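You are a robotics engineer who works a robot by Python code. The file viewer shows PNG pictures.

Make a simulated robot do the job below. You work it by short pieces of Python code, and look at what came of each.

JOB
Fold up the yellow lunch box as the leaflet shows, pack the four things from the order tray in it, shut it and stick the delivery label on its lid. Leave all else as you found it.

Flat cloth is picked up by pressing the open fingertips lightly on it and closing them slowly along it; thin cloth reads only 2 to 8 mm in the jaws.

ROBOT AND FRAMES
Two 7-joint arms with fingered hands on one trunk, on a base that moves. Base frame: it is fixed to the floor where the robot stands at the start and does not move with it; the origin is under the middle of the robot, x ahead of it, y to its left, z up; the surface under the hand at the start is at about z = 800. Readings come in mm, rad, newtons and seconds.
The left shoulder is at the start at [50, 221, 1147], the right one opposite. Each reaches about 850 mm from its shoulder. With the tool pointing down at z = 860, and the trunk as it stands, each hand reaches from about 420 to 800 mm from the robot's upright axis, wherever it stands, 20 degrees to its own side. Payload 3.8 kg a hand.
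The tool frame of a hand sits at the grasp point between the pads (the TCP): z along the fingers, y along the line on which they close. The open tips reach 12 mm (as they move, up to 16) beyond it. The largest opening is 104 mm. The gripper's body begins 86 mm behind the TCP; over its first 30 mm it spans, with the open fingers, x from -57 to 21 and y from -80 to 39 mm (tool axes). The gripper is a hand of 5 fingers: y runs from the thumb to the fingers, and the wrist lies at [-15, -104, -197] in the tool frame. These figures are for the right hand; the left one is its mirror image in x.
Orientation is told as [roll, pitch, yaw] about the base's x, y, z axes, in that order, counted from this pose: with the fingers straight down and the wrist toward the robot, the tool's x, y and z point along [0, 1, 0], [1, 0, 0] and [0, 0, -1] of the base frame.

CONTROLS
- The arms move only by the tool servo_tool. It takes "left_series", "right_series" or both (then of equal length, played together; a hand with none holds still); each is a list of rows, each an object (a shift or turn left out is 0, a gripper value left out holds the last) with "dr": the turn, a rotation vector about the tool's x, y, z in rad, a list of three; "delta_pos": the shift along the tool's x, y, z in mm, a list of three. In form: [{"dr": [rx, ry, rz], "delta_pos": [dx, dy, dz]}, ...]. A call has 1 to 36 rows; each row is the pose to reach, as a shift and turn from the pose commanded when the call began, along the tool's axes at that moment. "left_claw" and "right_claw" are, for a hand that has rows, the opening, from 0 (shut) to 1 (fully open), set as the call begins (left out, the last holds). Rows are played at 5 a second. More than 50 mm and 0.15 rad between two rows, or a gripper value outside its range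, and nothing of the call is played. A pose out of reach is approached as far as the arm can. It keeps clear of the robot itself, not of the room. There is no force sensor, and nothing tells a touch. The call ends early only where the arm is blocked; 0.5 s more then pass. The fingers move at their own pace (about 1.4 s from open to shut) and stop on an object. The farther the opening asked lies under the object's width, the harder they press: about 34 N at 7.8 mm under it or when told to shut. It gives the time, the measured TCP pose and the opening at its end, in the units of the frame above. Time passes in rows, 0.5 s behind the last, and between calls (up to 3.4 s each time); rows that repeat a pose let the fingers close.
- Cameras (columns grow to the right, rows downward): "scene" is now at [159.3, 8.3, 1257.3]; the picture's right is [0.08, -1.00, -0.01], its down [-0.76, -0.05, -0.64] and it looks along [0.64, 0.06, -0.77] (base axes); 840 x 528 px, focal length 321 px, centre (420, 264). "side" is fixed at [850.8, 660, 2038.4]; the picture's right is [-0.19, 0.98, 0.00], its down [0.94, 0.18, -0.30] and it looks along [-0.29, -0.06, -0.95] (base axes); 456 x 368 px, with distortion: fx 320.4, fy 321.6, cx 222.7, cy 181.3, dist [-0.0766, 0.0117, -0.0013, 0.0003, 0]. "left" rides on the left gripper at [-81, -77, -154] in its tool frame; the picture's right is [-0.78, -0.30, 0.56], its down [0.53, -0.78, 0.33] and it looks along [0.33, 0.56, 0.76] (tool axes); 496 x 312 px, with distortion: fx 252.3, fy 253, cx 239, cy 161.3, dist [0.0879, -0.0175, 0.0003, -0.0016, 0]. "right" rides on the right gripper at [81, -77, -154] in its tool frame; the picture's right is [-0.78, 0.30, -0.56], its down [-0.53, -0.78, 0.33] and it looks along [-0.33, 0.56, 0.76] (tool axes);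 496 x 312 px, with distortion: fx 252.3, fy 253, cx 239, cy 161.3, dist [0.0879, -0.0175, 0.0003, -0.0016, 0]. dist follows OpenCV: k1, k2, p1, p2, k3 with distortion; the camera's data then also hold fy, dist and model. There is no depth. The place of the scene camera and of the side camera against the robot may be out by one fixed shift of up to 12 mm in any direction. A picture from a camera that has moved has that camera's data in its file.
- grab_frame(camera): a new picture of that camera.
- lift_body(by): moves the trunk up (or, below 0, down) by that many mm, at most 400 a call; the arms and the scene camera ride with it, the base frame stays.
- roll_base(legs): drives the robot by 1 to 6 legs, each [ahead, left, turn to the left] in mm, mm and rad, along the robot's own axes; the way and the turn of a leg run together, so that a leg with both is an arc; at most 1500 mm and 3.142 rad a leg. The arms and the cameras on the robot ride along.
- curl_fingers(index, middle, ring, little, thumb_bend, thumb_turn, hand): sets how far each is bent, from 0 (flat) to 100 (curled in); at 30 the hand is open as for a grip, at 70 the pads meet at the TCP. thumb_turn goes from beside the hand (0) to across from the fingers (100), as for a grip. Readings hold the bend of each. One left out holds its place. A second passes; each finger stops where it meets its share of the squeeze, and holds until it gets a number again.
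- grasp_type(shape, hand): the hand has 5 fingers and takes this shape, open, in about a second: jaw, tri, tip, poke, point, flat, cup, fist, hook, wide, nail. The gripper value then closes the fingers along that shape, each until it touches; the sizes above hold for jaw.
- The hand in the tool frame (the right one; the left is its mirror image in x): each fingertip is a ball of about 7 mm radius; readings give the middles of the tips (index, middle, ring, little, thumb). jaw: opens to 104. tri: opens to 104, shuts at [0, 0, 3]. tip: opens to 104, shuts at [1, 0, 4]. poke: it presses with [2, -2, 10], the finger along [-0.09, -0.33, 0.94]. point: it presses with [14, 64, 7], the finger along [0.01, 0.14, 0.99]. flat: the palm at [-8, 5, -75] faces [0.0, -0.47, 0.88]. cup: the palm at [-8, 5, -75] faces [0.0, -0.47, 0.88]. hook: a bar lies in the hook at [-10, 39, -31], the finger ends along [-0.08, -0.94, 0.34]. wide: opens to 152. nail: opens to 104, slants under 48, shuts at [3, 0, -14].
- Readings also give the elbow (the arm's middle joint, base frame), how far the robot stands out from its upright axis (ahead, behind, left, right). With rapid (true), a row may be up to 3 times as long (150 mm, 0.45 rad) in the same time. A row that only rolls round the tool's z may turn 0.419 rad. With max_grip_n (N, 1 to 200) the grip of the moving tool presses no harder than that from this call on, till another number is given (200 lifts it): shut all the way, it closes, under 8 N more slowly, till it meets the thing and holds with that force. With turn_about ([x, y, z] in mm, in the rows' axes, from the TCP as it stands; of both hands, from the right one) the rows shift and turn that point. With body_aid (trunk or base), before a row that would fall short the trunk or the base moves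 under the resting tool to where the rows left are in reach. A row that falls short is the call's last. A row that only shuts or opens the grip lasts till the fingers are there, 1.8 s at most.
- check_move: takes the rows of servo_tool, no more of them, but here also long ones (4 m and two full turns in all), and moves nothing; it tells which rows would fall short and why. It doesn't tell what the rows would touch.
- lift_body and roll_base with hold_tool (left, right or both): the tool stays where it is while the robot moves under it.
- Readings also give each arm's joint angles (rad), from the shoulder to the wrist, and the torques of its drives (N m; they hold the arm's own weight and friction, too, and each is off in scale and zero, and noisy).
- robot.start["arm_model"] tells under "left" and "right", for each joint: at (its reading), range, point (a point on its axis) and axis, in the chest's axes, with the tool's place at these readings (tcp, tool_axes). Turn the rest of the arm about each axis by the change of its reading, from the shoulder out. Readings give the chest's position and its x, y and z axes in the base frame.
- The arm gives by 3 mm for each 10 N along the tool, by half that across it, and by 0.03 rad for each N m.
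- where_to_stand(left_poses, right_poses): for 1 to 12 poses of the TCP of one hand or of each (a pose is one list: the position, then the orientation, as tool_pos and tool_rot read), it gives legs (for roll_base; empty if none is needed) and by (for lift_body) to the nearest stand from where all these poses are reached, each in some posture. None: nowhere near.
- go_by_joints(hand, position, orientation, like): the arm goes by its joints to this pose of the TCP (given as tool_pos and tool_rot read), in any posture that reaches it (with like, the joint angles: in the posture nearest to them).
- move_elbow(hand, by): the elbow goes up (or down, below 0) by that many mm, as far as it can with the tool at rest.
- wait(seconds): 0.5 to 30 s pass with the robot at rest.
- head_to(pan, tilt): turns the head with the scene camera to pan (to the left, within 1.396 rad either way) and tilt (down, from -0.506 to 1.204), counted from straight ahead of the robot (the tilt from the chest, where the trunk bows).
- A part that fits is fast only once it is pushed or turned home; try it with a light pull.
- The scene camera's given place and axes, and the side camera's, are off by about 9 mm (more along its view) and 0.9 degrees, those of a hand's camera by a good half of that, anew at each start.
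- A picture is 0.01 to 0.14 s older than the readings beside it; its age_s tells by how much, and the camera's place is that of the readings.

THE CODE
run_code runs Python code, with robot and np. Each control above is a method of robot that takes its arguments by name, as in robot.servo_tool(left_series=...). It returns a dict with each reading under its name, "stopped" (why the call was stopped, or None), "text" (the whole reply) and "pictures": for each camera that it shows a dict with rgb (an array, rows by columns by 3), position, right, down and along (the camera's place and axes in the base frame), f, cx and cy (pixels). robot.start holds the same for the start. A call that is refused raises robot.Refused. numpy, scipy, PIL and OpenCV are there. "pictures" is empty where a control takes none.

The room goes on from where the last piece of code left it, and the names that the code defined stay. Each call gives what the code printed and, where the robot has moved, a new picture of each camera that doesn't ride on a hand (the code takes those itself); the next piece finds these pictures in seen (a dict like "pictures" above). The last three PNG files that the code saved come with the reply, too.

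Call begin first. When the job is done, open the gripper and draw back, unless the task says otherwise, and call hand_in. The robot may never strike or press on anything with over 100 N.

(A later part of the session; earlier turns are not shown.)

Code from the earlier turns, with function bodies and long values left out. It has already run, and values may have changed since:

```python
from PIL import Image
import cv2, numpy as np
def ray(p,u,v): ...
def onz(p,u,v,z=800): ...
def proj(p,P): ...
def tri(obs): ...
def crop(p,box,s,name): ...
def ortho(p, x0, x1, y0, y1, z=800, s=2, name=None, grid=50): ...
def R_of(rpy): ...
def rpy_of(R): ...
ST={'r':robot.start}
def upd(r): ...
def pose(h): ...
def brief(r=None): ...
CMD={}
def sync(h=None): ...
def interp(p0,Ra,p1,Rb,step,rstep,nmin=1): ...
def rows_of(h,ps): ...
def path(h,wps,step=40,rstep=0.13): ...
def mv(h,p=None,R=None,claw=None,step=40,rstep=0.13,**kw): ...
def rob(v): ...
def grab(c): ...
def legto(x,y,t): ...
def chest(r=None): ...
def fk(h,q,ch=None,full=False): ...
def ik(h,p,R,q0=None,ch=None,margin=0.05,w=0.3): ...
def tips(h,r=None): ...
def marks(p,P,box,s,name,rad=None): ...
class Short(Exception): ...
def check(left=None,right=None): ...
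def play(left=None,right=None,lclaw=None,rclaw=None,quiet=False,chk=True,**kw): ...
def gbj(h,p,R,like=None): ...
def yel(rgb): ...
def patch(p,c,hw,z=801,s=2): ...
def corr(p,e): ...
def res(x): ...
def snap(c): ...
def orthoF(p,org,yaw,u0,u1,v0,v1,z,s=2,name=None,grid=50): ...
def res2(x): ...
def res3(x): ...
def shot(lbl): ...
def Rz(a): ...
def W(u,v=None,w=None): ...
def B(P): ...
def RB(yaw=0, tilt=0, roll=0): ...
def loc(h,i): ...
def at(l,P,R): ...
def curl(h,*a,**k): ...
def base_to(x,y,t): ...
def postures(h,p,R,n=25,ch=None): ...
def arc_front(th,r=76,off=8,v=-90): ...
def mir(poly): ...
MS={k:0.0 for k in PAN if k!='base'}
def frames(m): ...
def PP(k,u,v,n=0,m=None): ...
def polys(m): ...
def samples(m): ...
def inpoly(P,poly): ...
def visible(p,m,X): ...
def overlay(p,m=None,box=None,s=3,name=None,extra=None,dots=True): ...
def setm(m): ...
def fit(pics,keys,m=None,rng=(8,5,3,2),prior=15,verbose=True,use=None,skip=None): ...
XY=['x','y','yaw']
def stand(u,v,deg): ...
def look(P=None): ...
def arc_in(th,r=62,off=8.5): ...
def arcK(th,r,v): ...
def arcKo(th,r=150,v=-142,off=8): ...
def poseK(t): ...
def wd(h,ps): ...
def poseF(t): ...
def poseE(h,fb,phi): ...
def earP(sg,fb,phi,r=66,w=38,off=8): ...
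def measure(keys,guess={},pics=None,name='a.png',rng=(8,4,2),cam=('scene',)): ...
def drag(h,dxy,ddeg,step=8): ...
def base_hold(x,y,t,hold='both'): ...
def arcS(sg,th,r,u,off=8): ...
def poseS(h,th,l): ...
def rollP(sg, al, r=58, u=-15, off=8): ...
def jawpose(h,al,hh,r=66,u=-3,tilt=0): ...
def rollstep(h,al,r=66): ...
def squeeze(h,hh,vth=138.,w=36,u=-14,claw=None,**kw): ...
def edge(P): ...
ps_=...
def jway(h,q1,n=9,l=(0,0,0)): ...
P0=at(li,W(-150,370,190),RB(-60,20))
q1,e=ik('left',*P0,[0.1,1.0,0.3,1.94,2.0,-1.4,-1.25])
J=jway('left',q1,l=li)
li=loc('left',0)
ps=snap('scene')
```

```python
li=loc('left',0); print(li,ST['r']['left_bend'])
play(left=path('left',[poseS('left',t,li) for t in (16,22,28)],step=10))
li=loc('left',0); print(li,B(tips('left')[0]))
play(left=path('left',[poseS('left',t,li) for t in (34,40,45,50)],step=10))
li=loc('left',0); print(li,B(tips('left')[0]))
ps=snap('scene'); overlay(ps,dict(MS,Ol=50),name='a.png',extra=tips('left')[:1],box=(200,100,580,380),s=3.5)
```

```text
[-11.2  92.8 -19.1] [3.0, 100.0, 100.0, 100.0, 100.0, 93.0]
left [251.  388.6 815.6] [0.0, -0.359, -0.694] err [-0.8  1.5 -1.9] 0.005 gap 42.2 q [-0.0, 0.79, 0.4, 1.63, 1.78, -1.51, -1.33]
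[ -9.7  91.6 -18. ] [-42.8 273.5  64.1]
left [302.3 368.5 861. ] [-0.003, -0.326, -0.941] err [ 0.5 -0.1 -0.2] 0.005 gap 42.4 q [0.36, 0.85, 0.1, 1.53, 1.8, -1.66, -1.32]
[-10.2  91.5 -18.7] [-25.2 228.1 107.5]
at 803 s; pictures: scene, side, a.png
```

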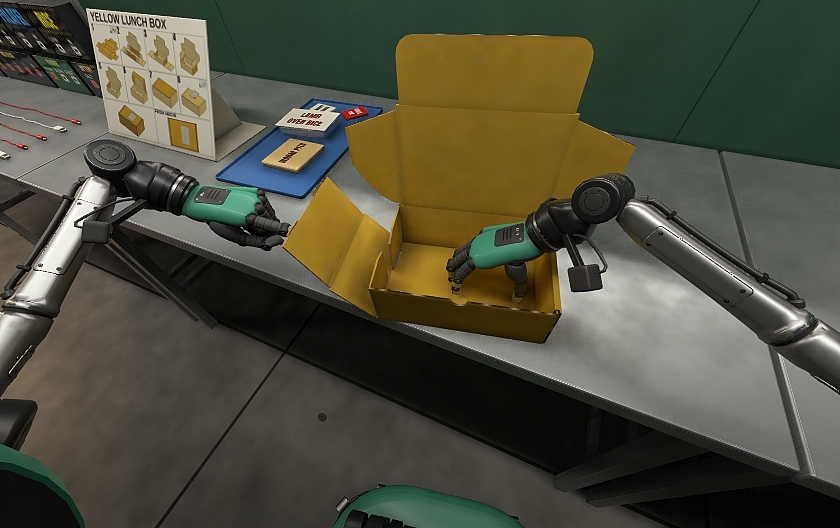

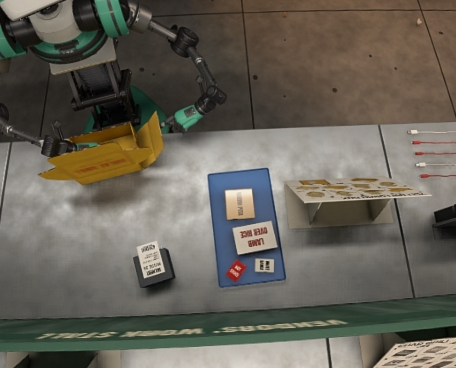

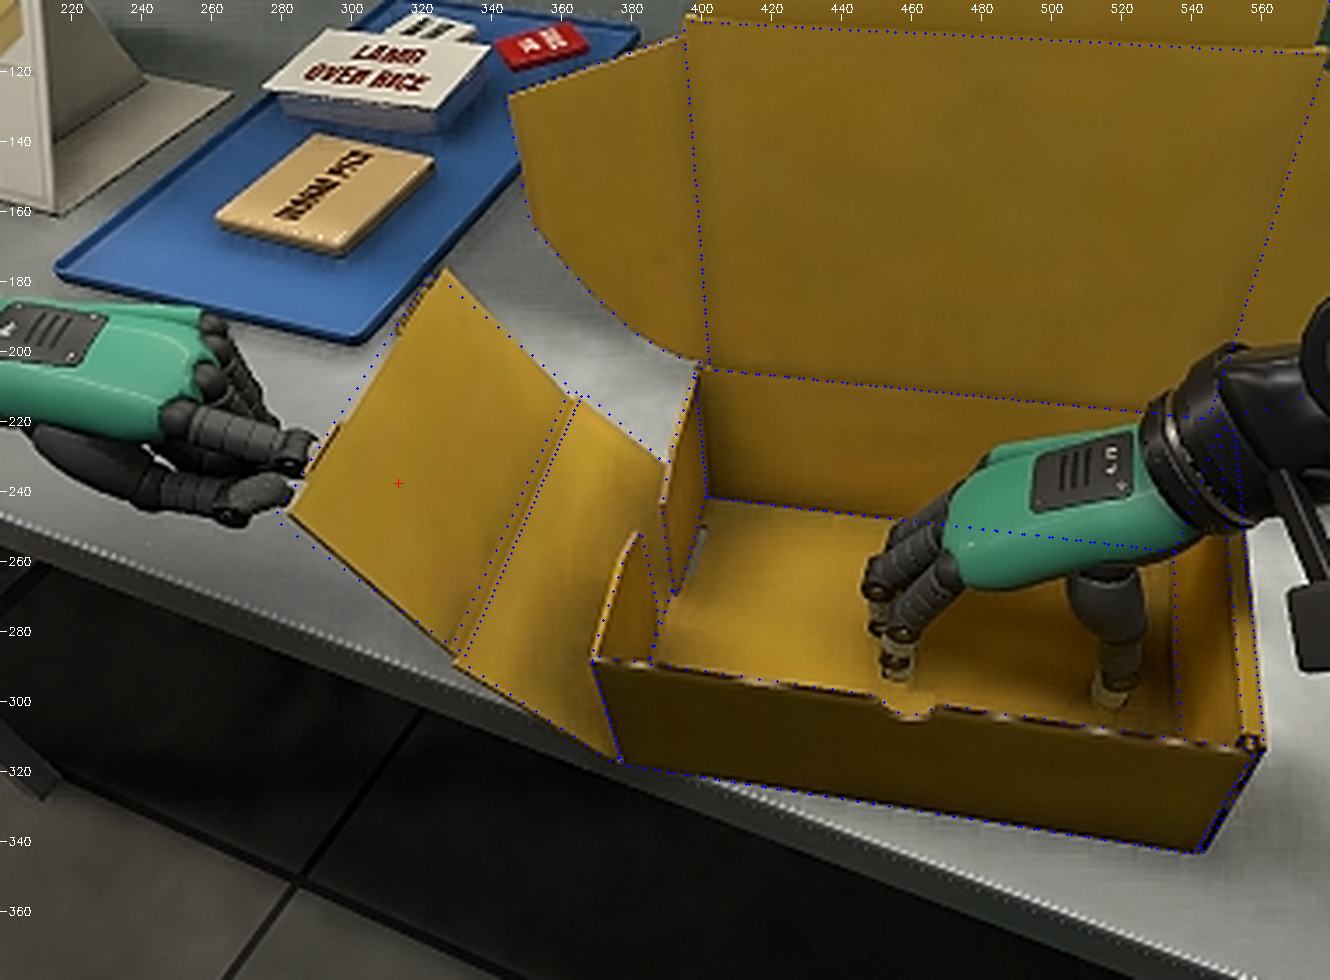

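```python
play(left=path('left',[poseS('left',t,li) for t in (56,62,68,74,80,84,88)],step=10))
li=loc('left',0); print(li,B(tips('left')[0]))
def idxroll(al,li): return at(li,rollP(1,al,r=np.interp(al,[5,95],[52,62]),u=-22),RB(-80,np.interp(al,[0,90],[10,-20])))
play(left=path('left',[idxroll(a,li) for a in (5,12,20,28,36,45)],step=8))
li=loc('left',0); print(li,B(tips('left')[0]))
ps=snap('scene'); overlay(ps,dict(MS,Ol=90,Sl=22,Il=22),name='a.png',extra=tips('left')[:1],box=(260,100,580,380),s=3.5)
```

```text
left [335.6 296.1 910.7] [-0.001, -0.181, -0.941] err [-1.3 -0.  -0.8] 0.003 gap 43.3 q [0.48, 0.87, -0.05, 1.82, 1.69, -1.59, -0.97]
[-11.   93.2 -19.7] [-26.8 140.9 146.4]
left [356.1 259.9 930.5] [-0.001, 0.086, -0.943] err [-1.5  0.4 -0.5] 0.004 gap 43.1 q [0.77, 0.83, -0.33, 1.9, 1.49, -1.7, -0.71]
[-10.9  92.9 -20. ] [-23.4  93.3 142. ]
at 809 s; pictures: scene, side, a.png
```

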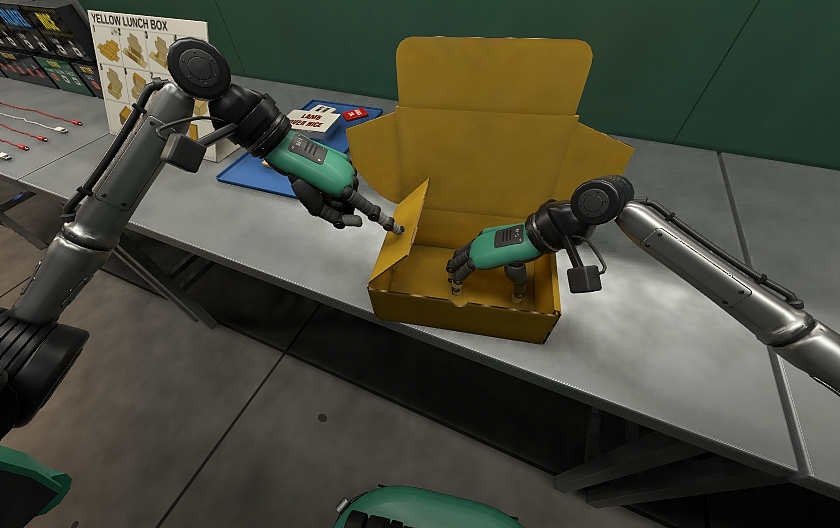

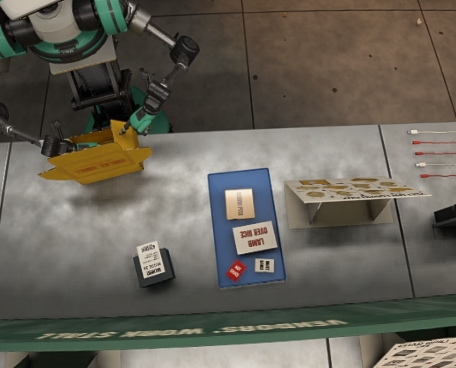

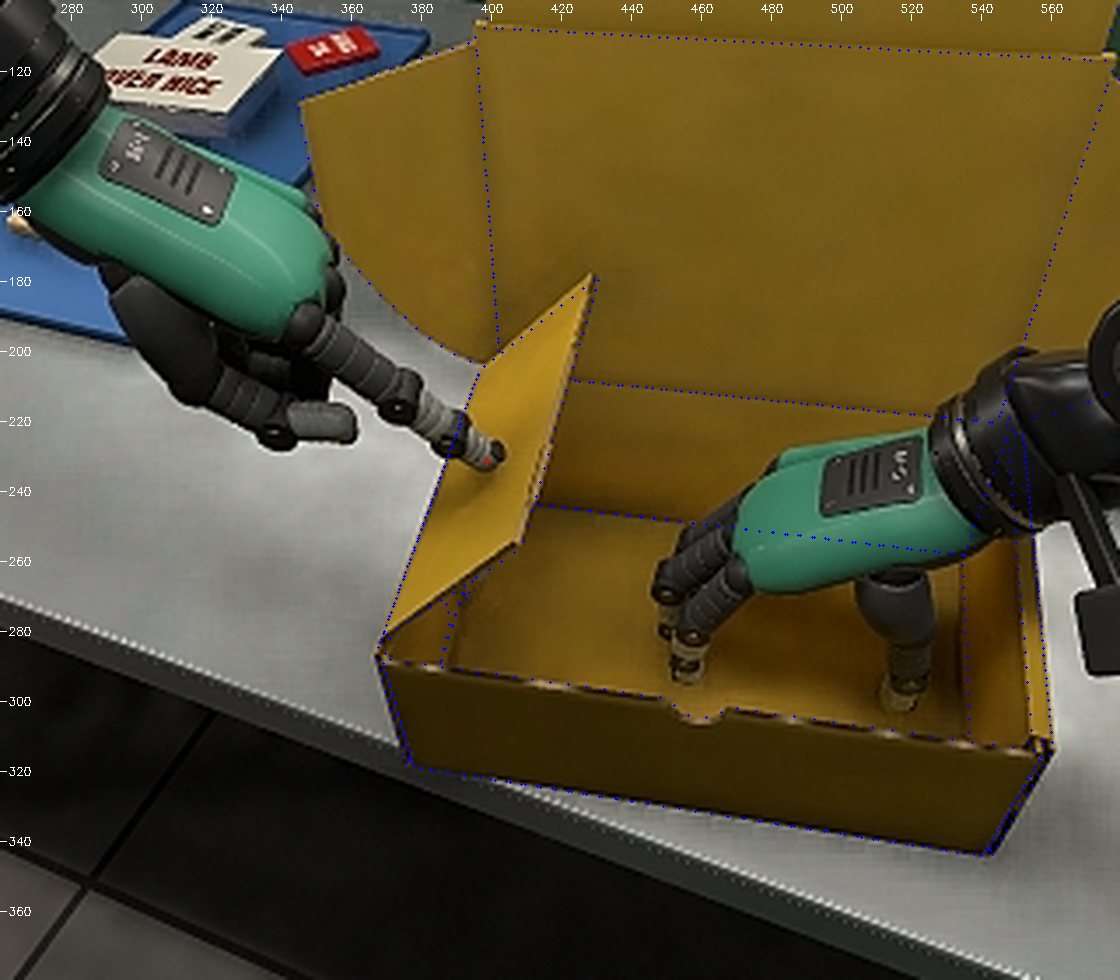

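```python
play(left=path('left',[idxroll(a,li) for a in (52,60,68,76)],step=8))
li=loc('left',0); print(li,B(tips('left')[0]))
play(left=path('left',[idxroll(a,li) for a in (82,88,95)],step=8))
li=loc('left',0); print(li,B(tips('left')[0]))
ps=snap('scene'); overlay(ps,dict(MS,Ol=90,Sl=47,Il=47),name='a.png',extra=tips('left')[:1],box=(260,100,580,380),s=3.5)
```

```text
left [368.  240.4 922.3] [-0.002, 0.265, -0.942] err [ 0.3  1.8 -1.2] 0.004 gap 43.3 q [0.92, 0.76, -0.53, 1.9, 1.35, -1.79, -0.59]
[-11.   92.3 -20. ] [-21.3  70.5 116.9]
left [370.7 232.  908.7] [-0.004, 0.348, -0.945] err [-1.   0.8 -1.9] 0.006 gap 43.8 q [0.99, 0.75, -0.66, 1.89, 1.32, -1.78, -0.55]
[ -9.5  94.  -21. ] [-21.1  60.9  95.9]
at 811 s; pictures: scene, side, a.png
```

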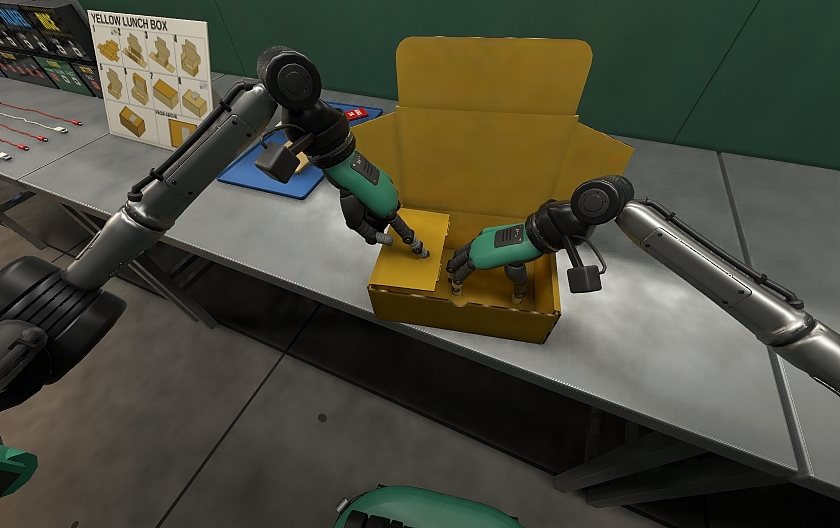

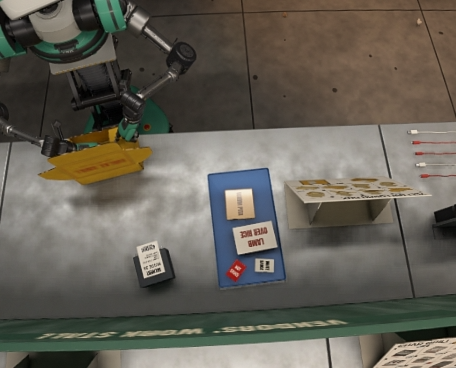

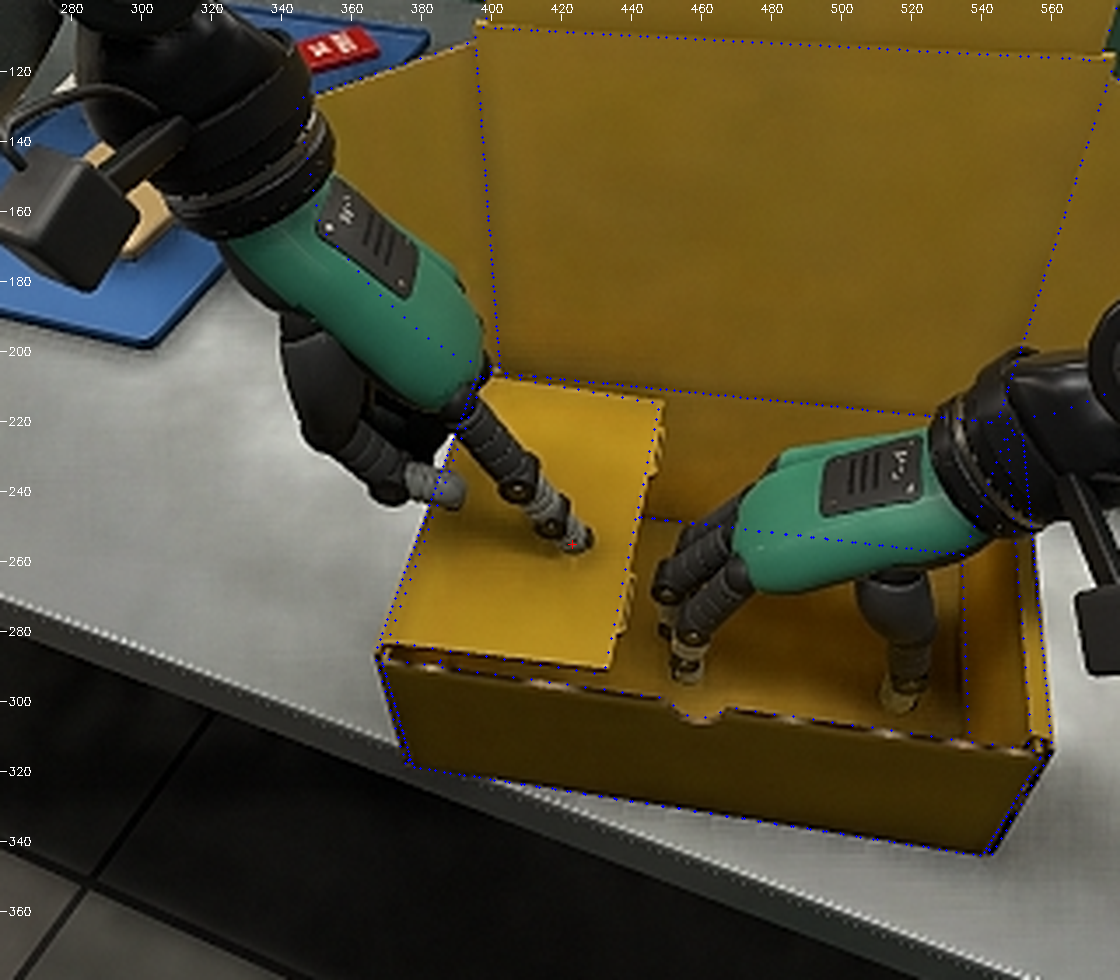

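```python
play(left=path('left',[idxroll(a,li) for a in (80,60,45,30,15)]+[at(li,W(-22,160,150),RB(-82,14)),at(li,W(-22,215,160),RB(-85,18))],step=10))
mv('left',W(-15,300,150),RB(-88,15))
upd(robot.grasp_type(shape='jaw',hand='left')); upd(robot.wait(seconds=0.6))
play(left=[CMD['left']]*4,lclaw=0.78)
print(ST['r']['left_fingertips'])
ps=snap('scene'); m=fit([ps],['Ol','Il'],dict(MS,Ol=64,Sl=23,Il=24),rng=(10,6,3,2)); overlay(ps,m,name='a.png',extra=tips('left'),box=(220,100,580,380),s=3.5)
```

```text
left [316.6 362.3 910.4] [0.001, -0.318, -1.031] err [ 1.1 -0.6 -1.1] 0.006 gap 46.2 q [0.56, 0.99, -0.12, 1.51, 1.96, -1.65, -1.3]
left [320.8 365.1 950.4] [0.0, -0.255, -1.084] err [ 1.7 -1.3 -0.1] 0.008 gap 46.1 q [0.72, 0.99, -0.18, 1.5, 1.93, -1.75, -1.23]
left [320.7 365.8 950.7] [0.0, -0.258, -1.083] err [ 1.6 -0.6  0.2] 0.005 gap 81.7 q [0.72, 0.99, -0.18, 1.5, 1.93, -1.75, -1.23]
[[-6.6, 48.1, 4.2], [10.3, 46.9, 4.3], [27.7, 48.6, 0.4], [42.7, 48.8, -15.0], [0.1, -47.6, 2.9]]
{'Ol': 62.3, 'Il': 30.6} med 0.38
at 819 s; pictures: scene, side, a.png
```

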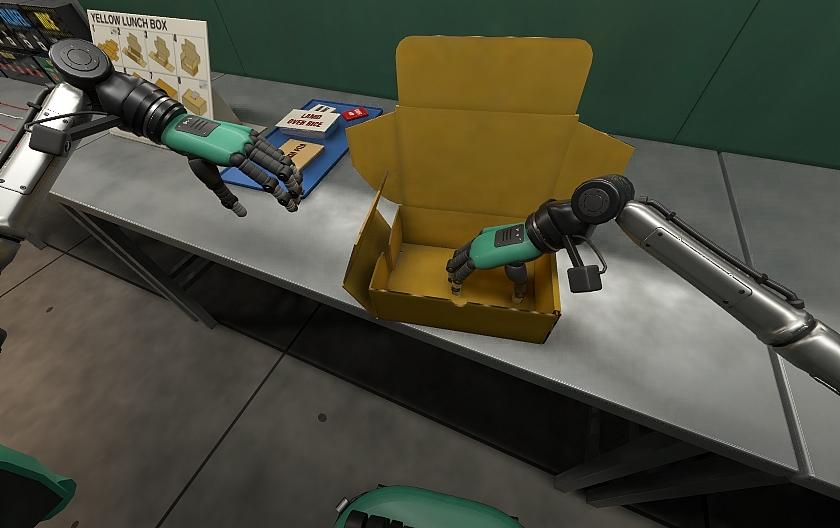

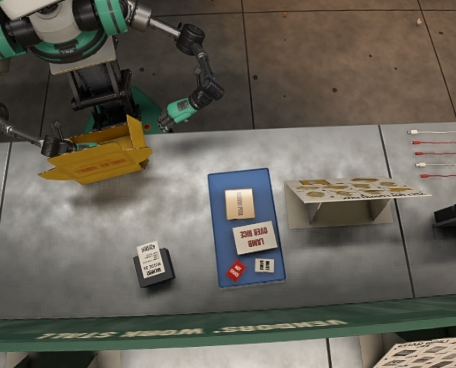

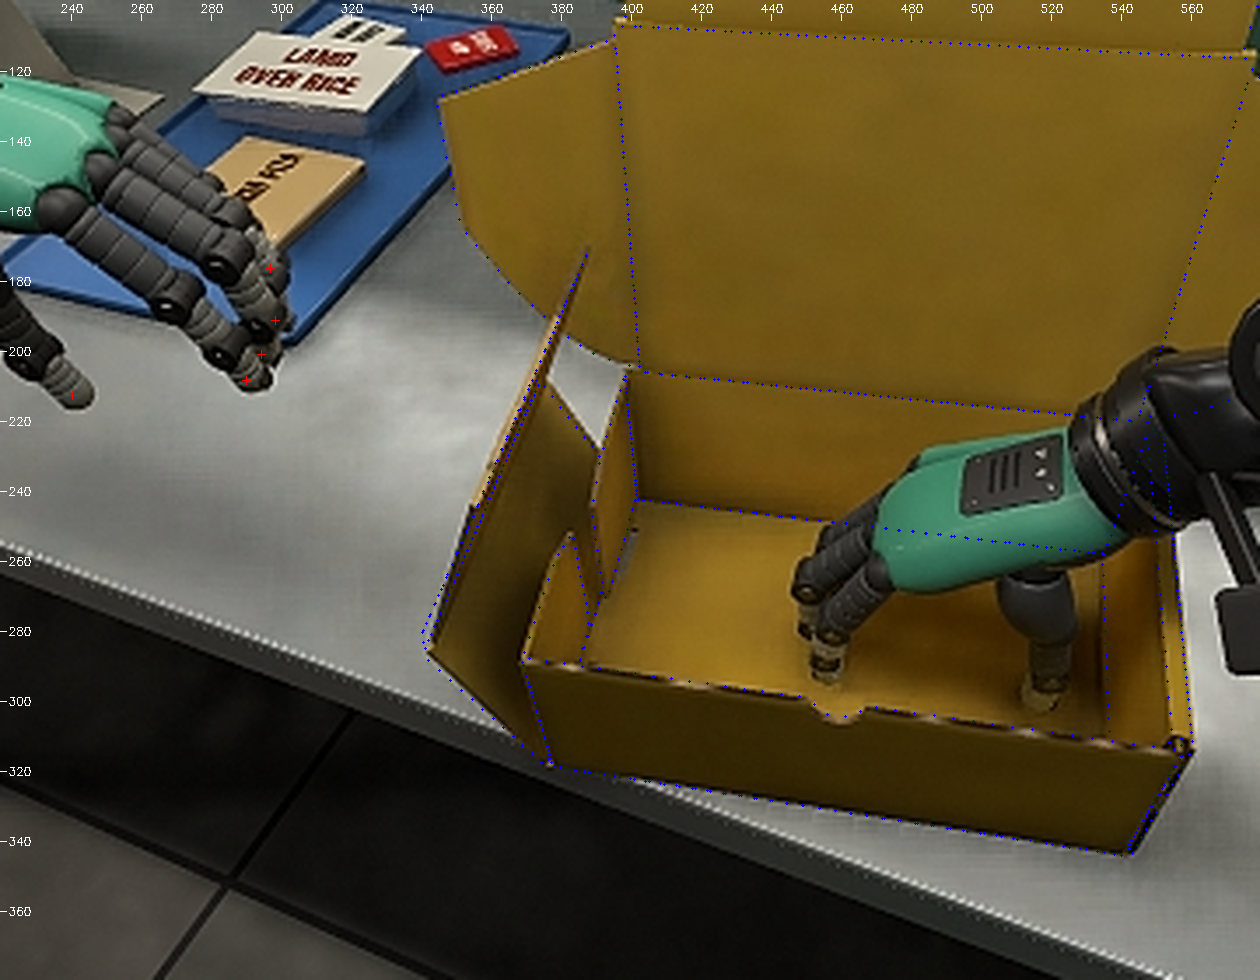

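```python
lj=[11,47.3,3.6]; h='left'
wp=[at(lj,W(-3,175,150),RB(-88,18)),at(lj,W(-3,110,155),RB(-88,15))]+[jawpose(h,a,47.3,tilt=np.interp(a,[50,110],[12,3])) for a in (50,60,70,80,90,100,110)]
print(check(left=path(h,wp+[jawpose(h,118,42),jawpose(h,126,39),(W(-14,124,36),RB(-88))],step=12)))
play(left=path(h,wp[:1],step=25))
play(left=path(h,wp[1:],step=8))
print(B(tips(h)))
ps=snap('scene'); overlay(ps,dict(MS,Ol=90,Sl=55,Il=55),name='a.png',extra=tips('left'),box=(260,100,580,380),s=3.5)
```

```text
(True, 'every row is in reach')
left [354.1 293.7 938.1] [-0.003, -0.31, -1.082] err [ 0.6 -1.2 -1.2] 0.006 gap 81.8 q [0.68, 0.92, -0.23, 1.66, 1.92, -1.59, -1.11]
left [405.6 191.9 878.6] [-0.005, -0.055, -1.084] err [ 1.3  0.3 -2. ] 0.008 gap 81.4 q [0.81, 0.74, -0.56, 1.81, 1.53, -1.49, -0.84]
[[-19.   57.2  77. ]
 [ -2.4  56.5  77. ]
 [ 14.8  57.5  80.2]
 [ 29.9  58.6  95.5]
 [-15.6 152.6  72.6]]
at 826 s; pictures: scene, side, a.png
```

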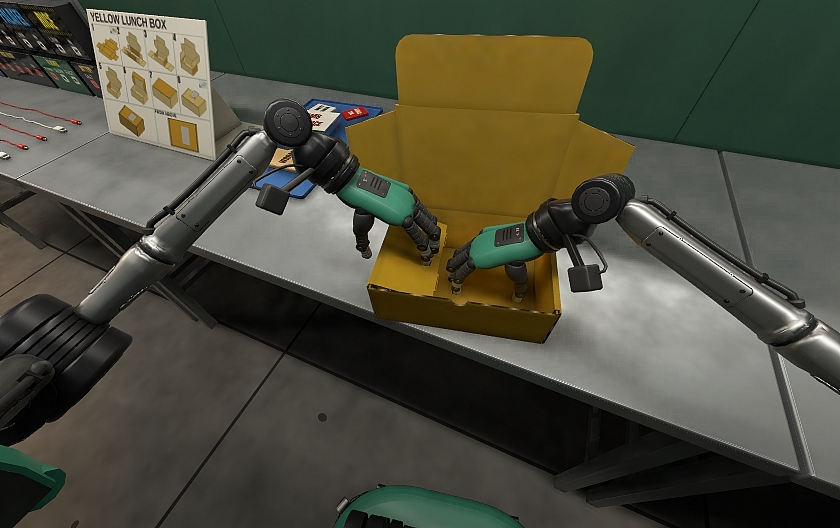

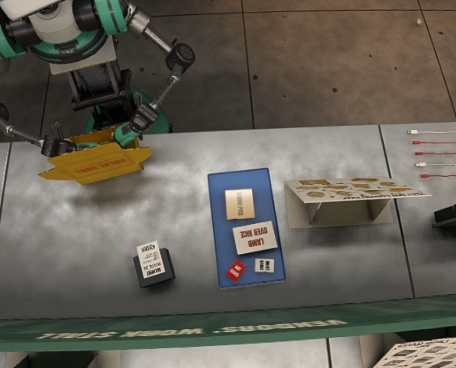

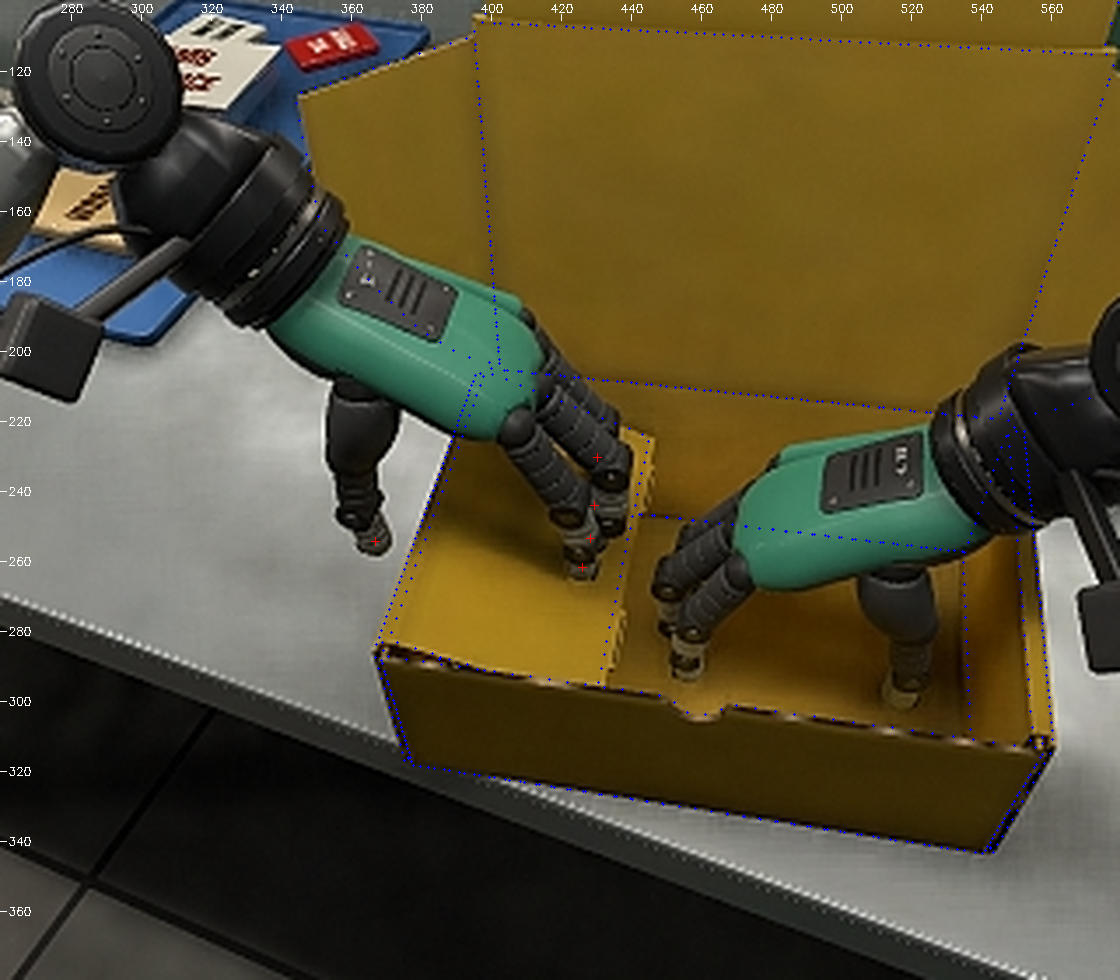

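```python
for a,hh in ((118,42),(126,39)):
    P=jawpose(h,a,hh); play(left=path(h,[P],step=4)+[P],lclaw=(hh-7.5)/52,quiet=True); T=B(tips(h)); print(a,T[1],T[4],ST['r']['left_joint torques'][4:])
for a in (134,142,149,156): rollstep(h,a)
ps=snap('scene'); overlay(ps,dict(MS,Ol=90,Sl=78,Il=78),name='a.png',extra=tips('left'),box=(300,150,580,380),s=4.5)
```

```text
118 [-4.3 64.1 68.3] [-17.7 148.   67.9] [0.21, 0.58, -0.01]
126 [-2.5 63.2 58.3] [-15.1 143.8  60.2] [0.25, 0.41, -0.02]
134 34.5 [-3.2 70.3 51.7] [-17.1 134.2  52.3] [0.26, 0.34, -0.01] 49.5
142 31.5 [-3.6 71.2 43.4] [-17.7 134.   44.7] [0.12, 0.44, -0.06] 47.3
149 28.5 [-3.4 84.6 38.4] [-15.6 133.9  38.5] [0.56, 0.68, -0.01] 37.3
156 25.3 [-3.7 85.6 33. ] [-16.6 132.   33.9] [0.28, 0.68, -0.05] 33.9
at 834 s; pictures: scene, side, a.png
```

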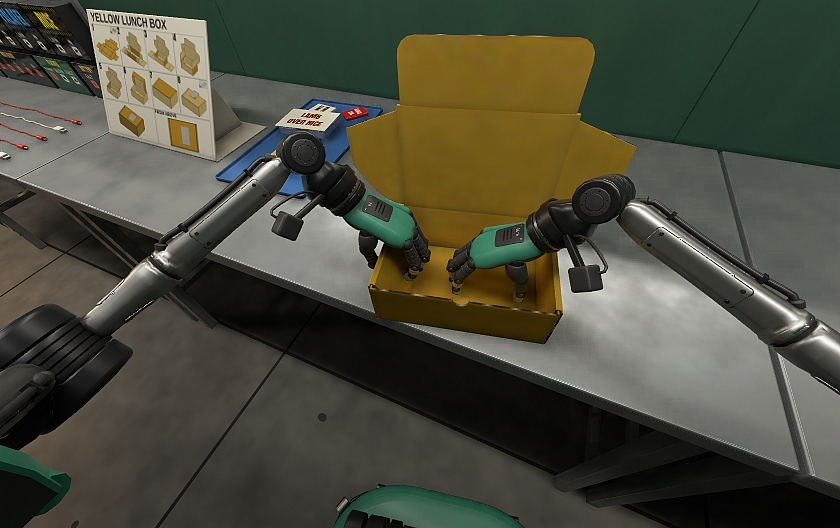

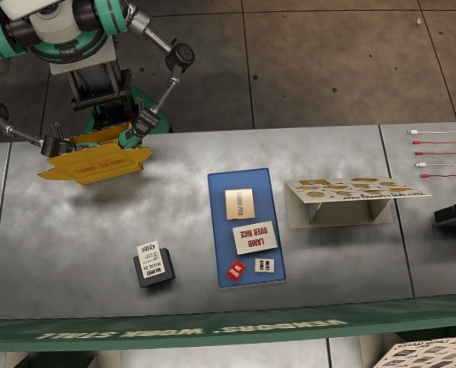

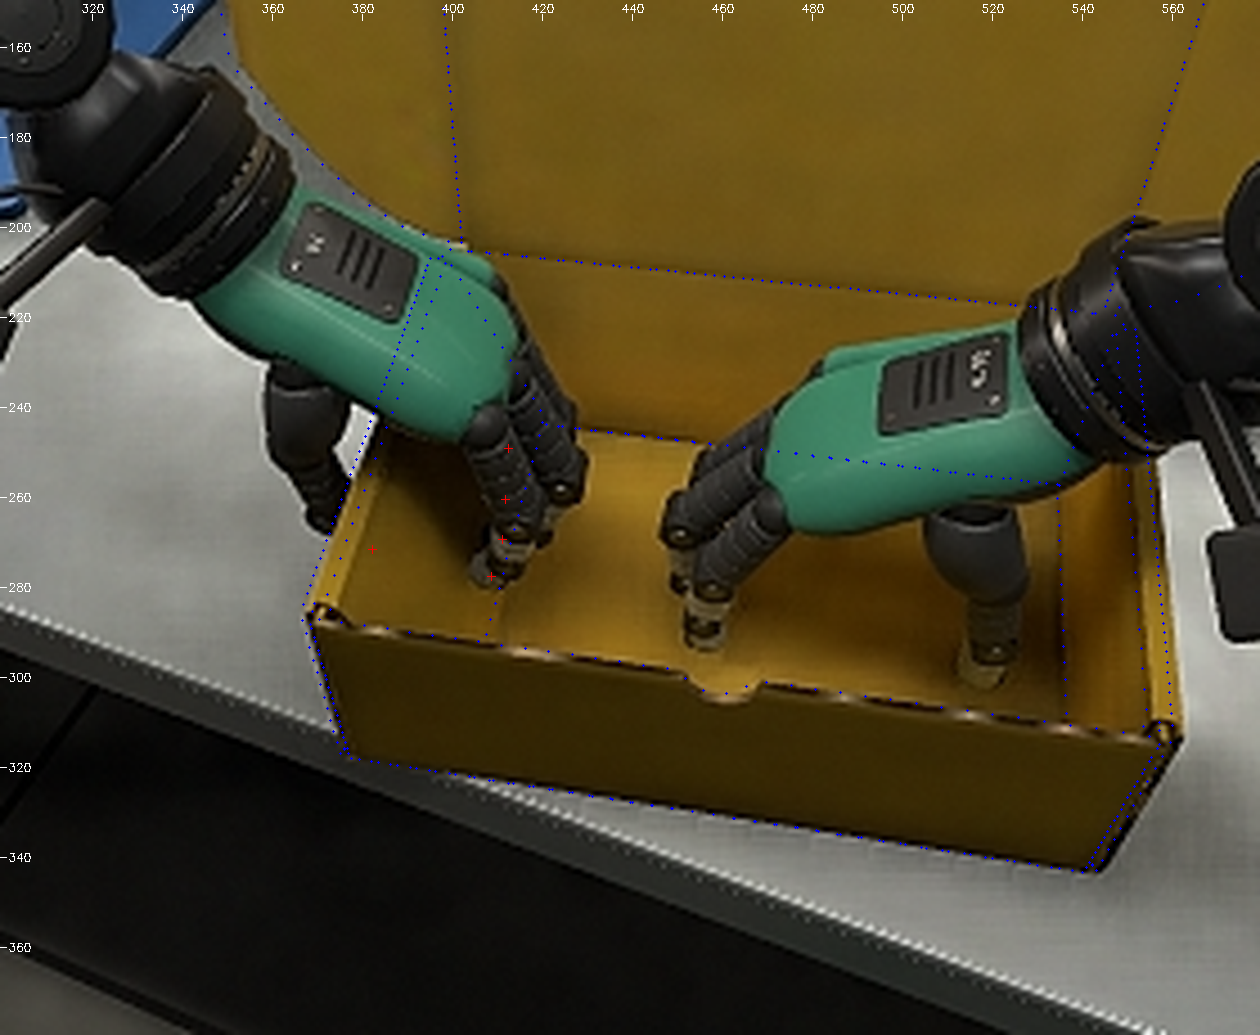

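```python
ps=snap('scene'); m=fit([ps],XY,dict(MS,Ol=90,Sl=78,Il=78),rng=(4,3,2),skip=['Il','Sl']); setm(m)
rollstep(h,162)
for hh in (17,14,11.5): squeeze(h,hh,w=36)
squeeze(h,11,vth=135.5,w=36,claw=0.0)
ps=snap('scene'); overlay(ps,dict(MS,Ol=90,Sl=90,Il=90),name='a.png',extra=tips('left'),box=(300,150,580,380),s=4.5)
```

```text
{'x': 466.1, 'y': 102.1, 'yaw': 26.2} med 0.38
162 22.2 [-4.  96.9 31.7] [-16.  134.7  32.3] [0.51, 1.02, 0.01] 28.4
17 [-20.6 105.3  31.6] [ -4.  104.4  31.4] [-15.7 135.2  32.7] [0.46, 1.27, 0.01] 22.3
14 [-20.7 111.2  32.4] [ -2.9 110.2  33.1] [-15.6 131.7  33.7] [0.68, 1.02, 0.01] 12.7
11.5 [-21.3 112.8  30.6] [ -3.6 111.8  31.2] [-15.9 132.1  33.1] [-0.06, 0.24, 0.04] 11.6
11 [-20.2 113.5  32.8] [ -3.4 112.3  33.2] [-15.6 130.9  35.3] [0.42, 0.73, 0.07] 8.6
at 840 s; pictures: scene, side, a.png
```

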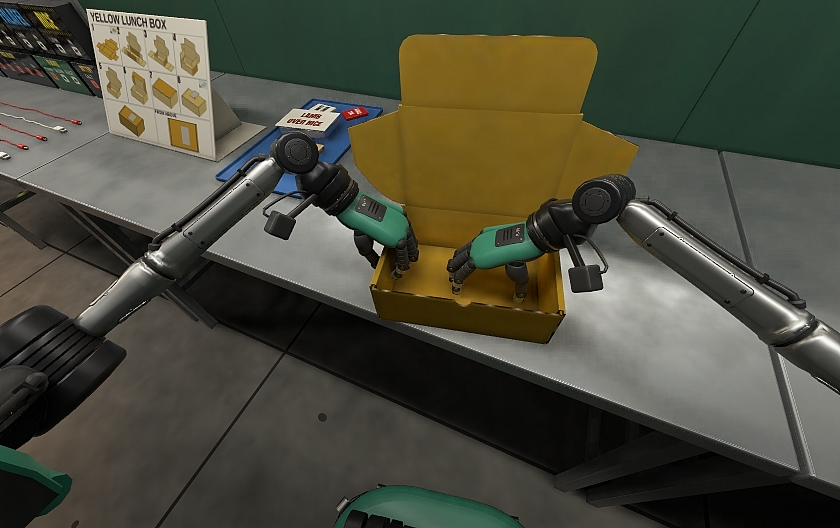

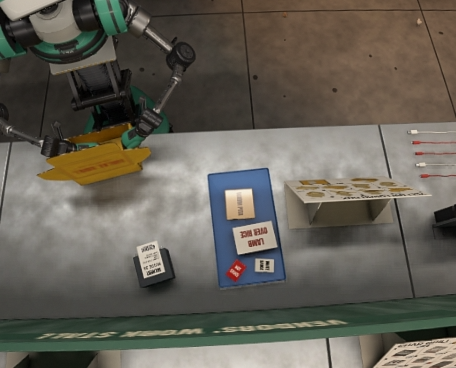

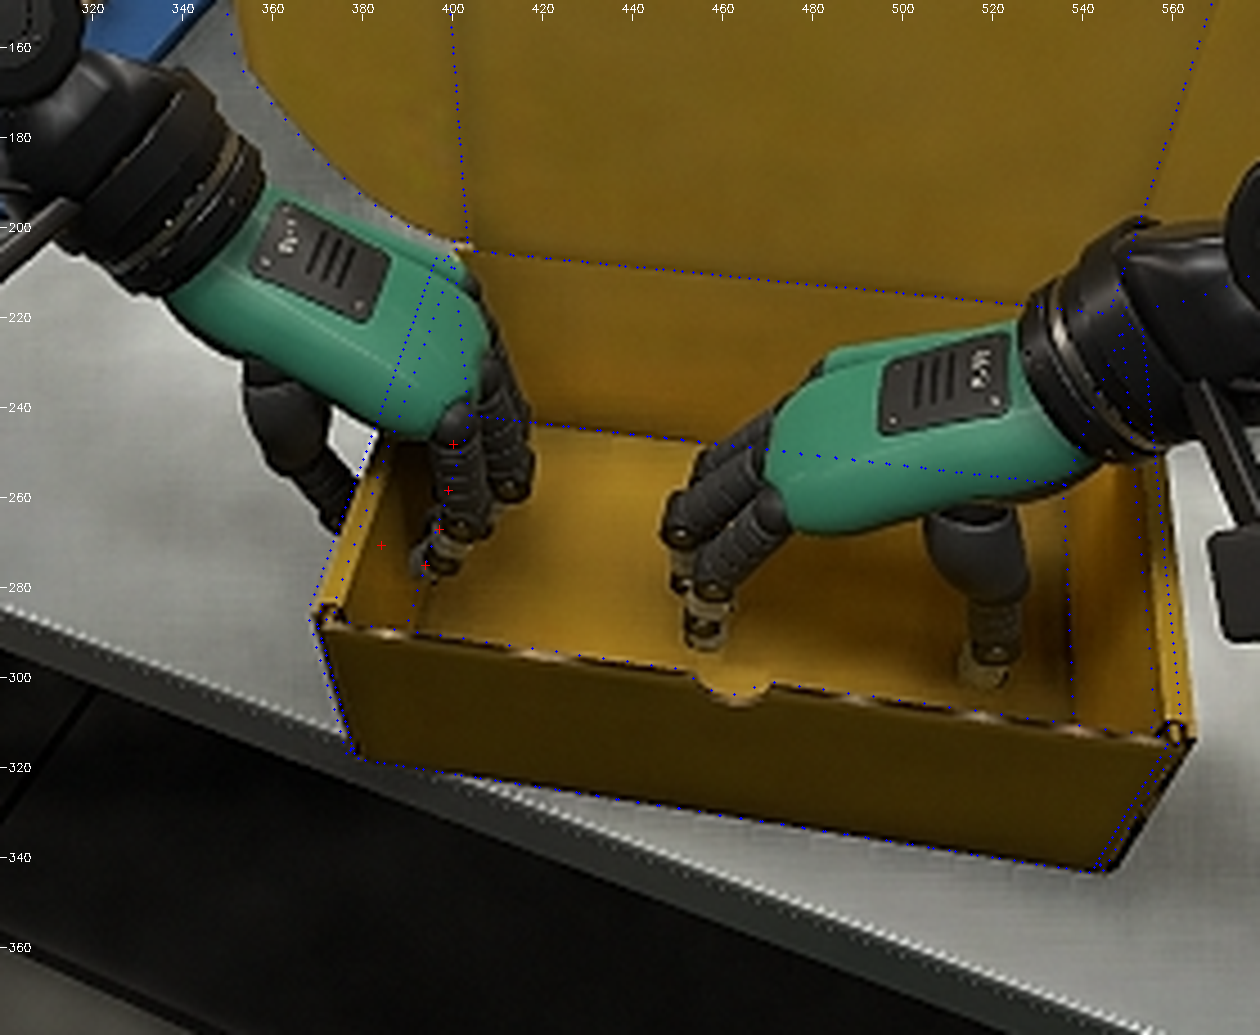

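```python
play(left=[CMD['left']]*6,lclaw=0.0); print(B(tips('left')))
ps=snap('scene'); m=fit([ps],XY,dict(MS,Ol=90,Sl=90,Il=90),rng=(4,3,2),skip=['Il','Sl']); setm(m)
pr=snap('right'); overlay(pr,name='a.png',box=(0,0,496,312),s=2.8)
pl=snap('left'); overlay(pl,name='b.png',box=(0,0,496,312),s=2.8)
```

```text
left [397.6 206.4 836.7] [-0.004, 0.001, -1.088] err [-1.  -1.2  0.2] 0.010 gap 8.3 q [0.76, 0.76, -0.59, 1.77, 1.48, -1.45, -0.92]
[[-20.3 113.4  32.8]
 [ -3.5 112.3  33.2]
 [ 13.6 112.6  36.2]
 [ 26.6 112.8  47.6]
 [-15.7 130.9  35.3]]
{'x': 467.5, 'y': 99.5, 'yaw': 26.3} med 0.37
at 841 s; pictures: scene, side, a.png, b.png
```

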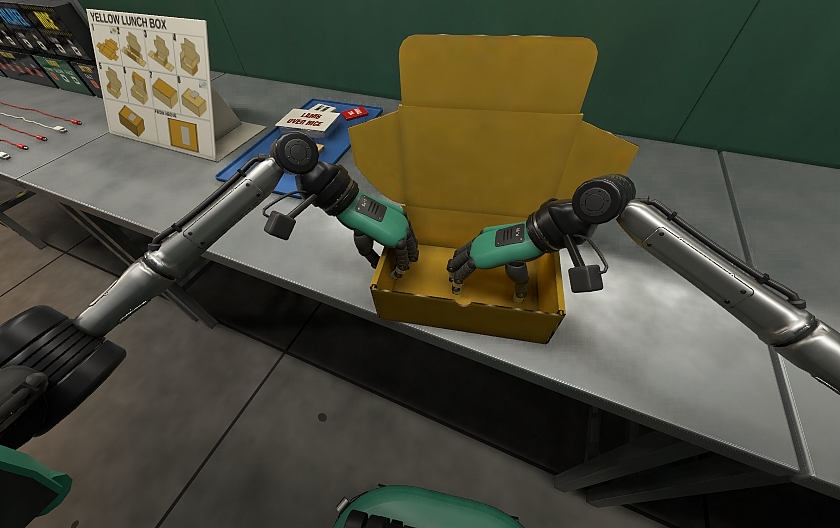

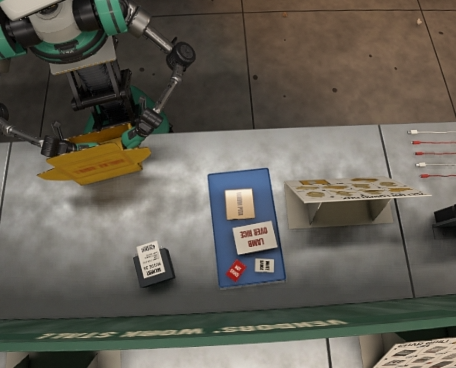

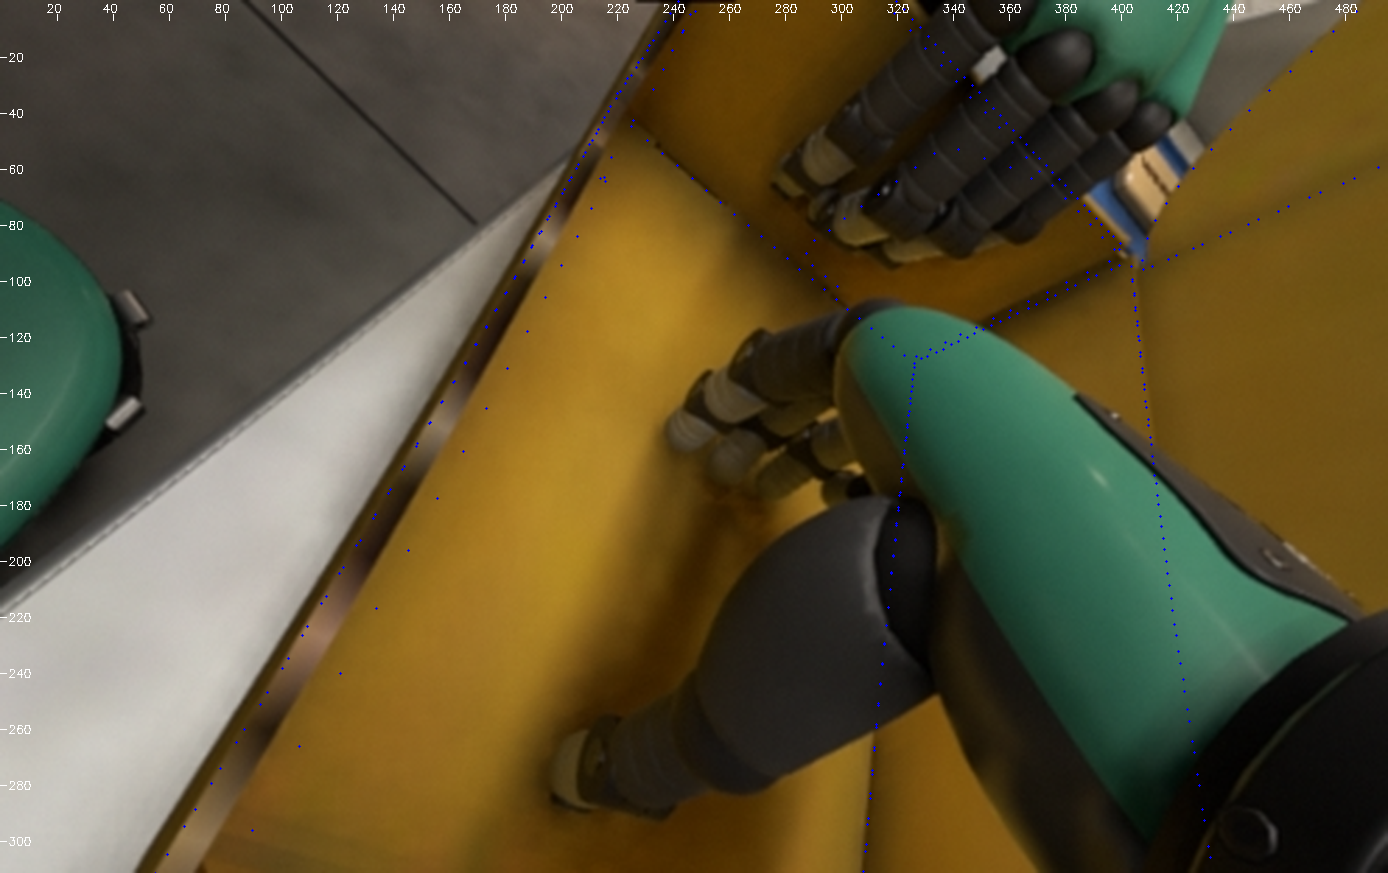

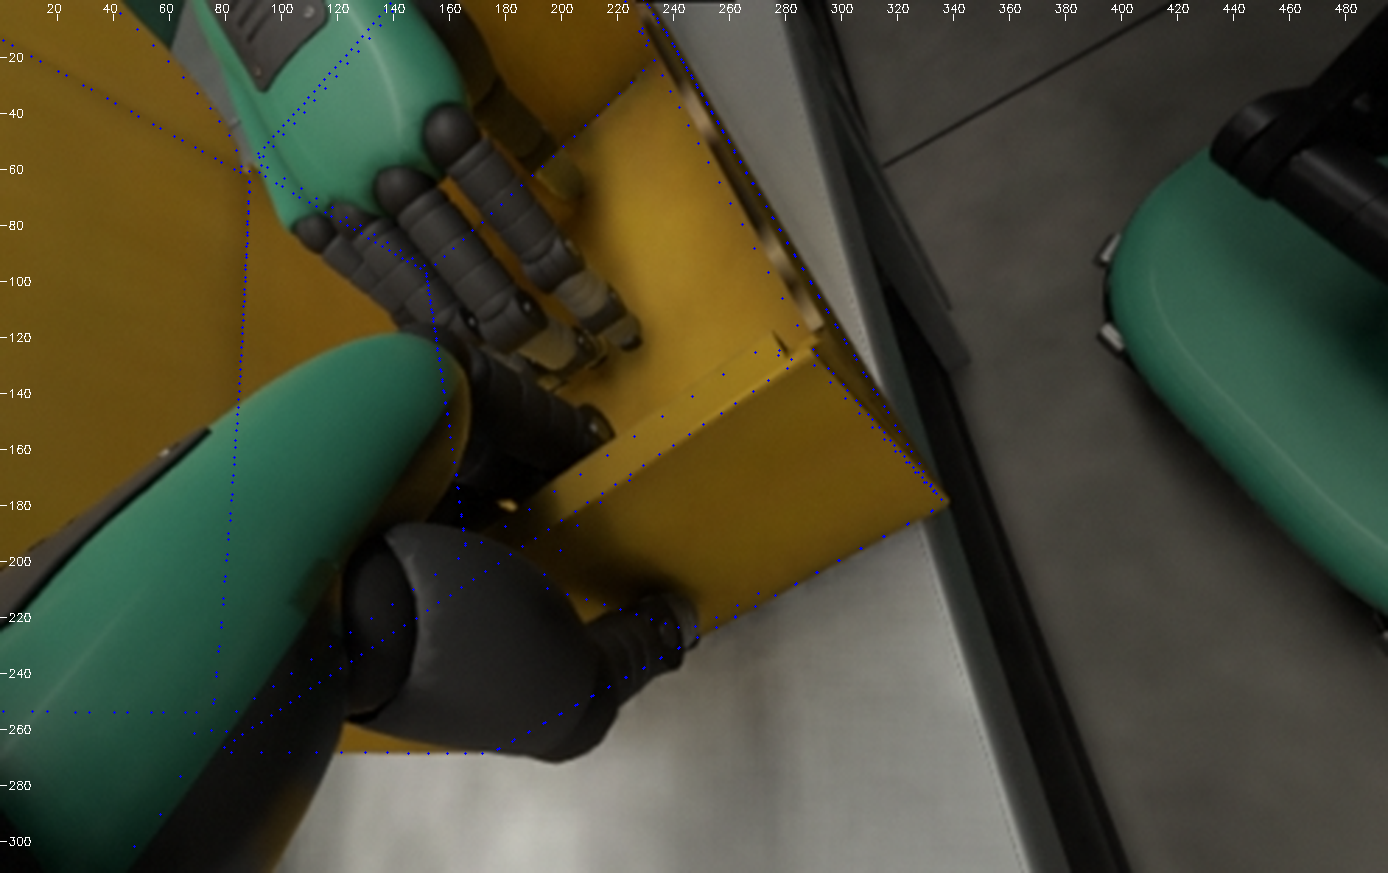

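```python
play(left=[CMD['left']]*6,lclaw=0.22); print(B(tips('left')))
pr2=snap('right'); 
a=overlay(pr,box=(200,0,440,150),s=5.5); b=overlay(pr2,box=(200,0,440,150),s=5.5); Image.fromarray(np.vstack([a,b])).save('a.png')
```

```text
left [397.8 206.8 836. ] [-0.004, 0.001, -1.084] err [-0.8 -0.8 -0.5] 0.007 gap 22.7 q [0.76, 0.76, -0.59, 1.77, 1.47, -1.45, -0.91]
[[-20.4 108.4  32. ]
 [ -3.7 108.4  31.3]
 [ 13.7 108.5  35.5]
 [ 28.2 106.8  46.5]
 [-15.4 147.5  32.6]]
at 843 s; pictures: scene, side, a.png
```

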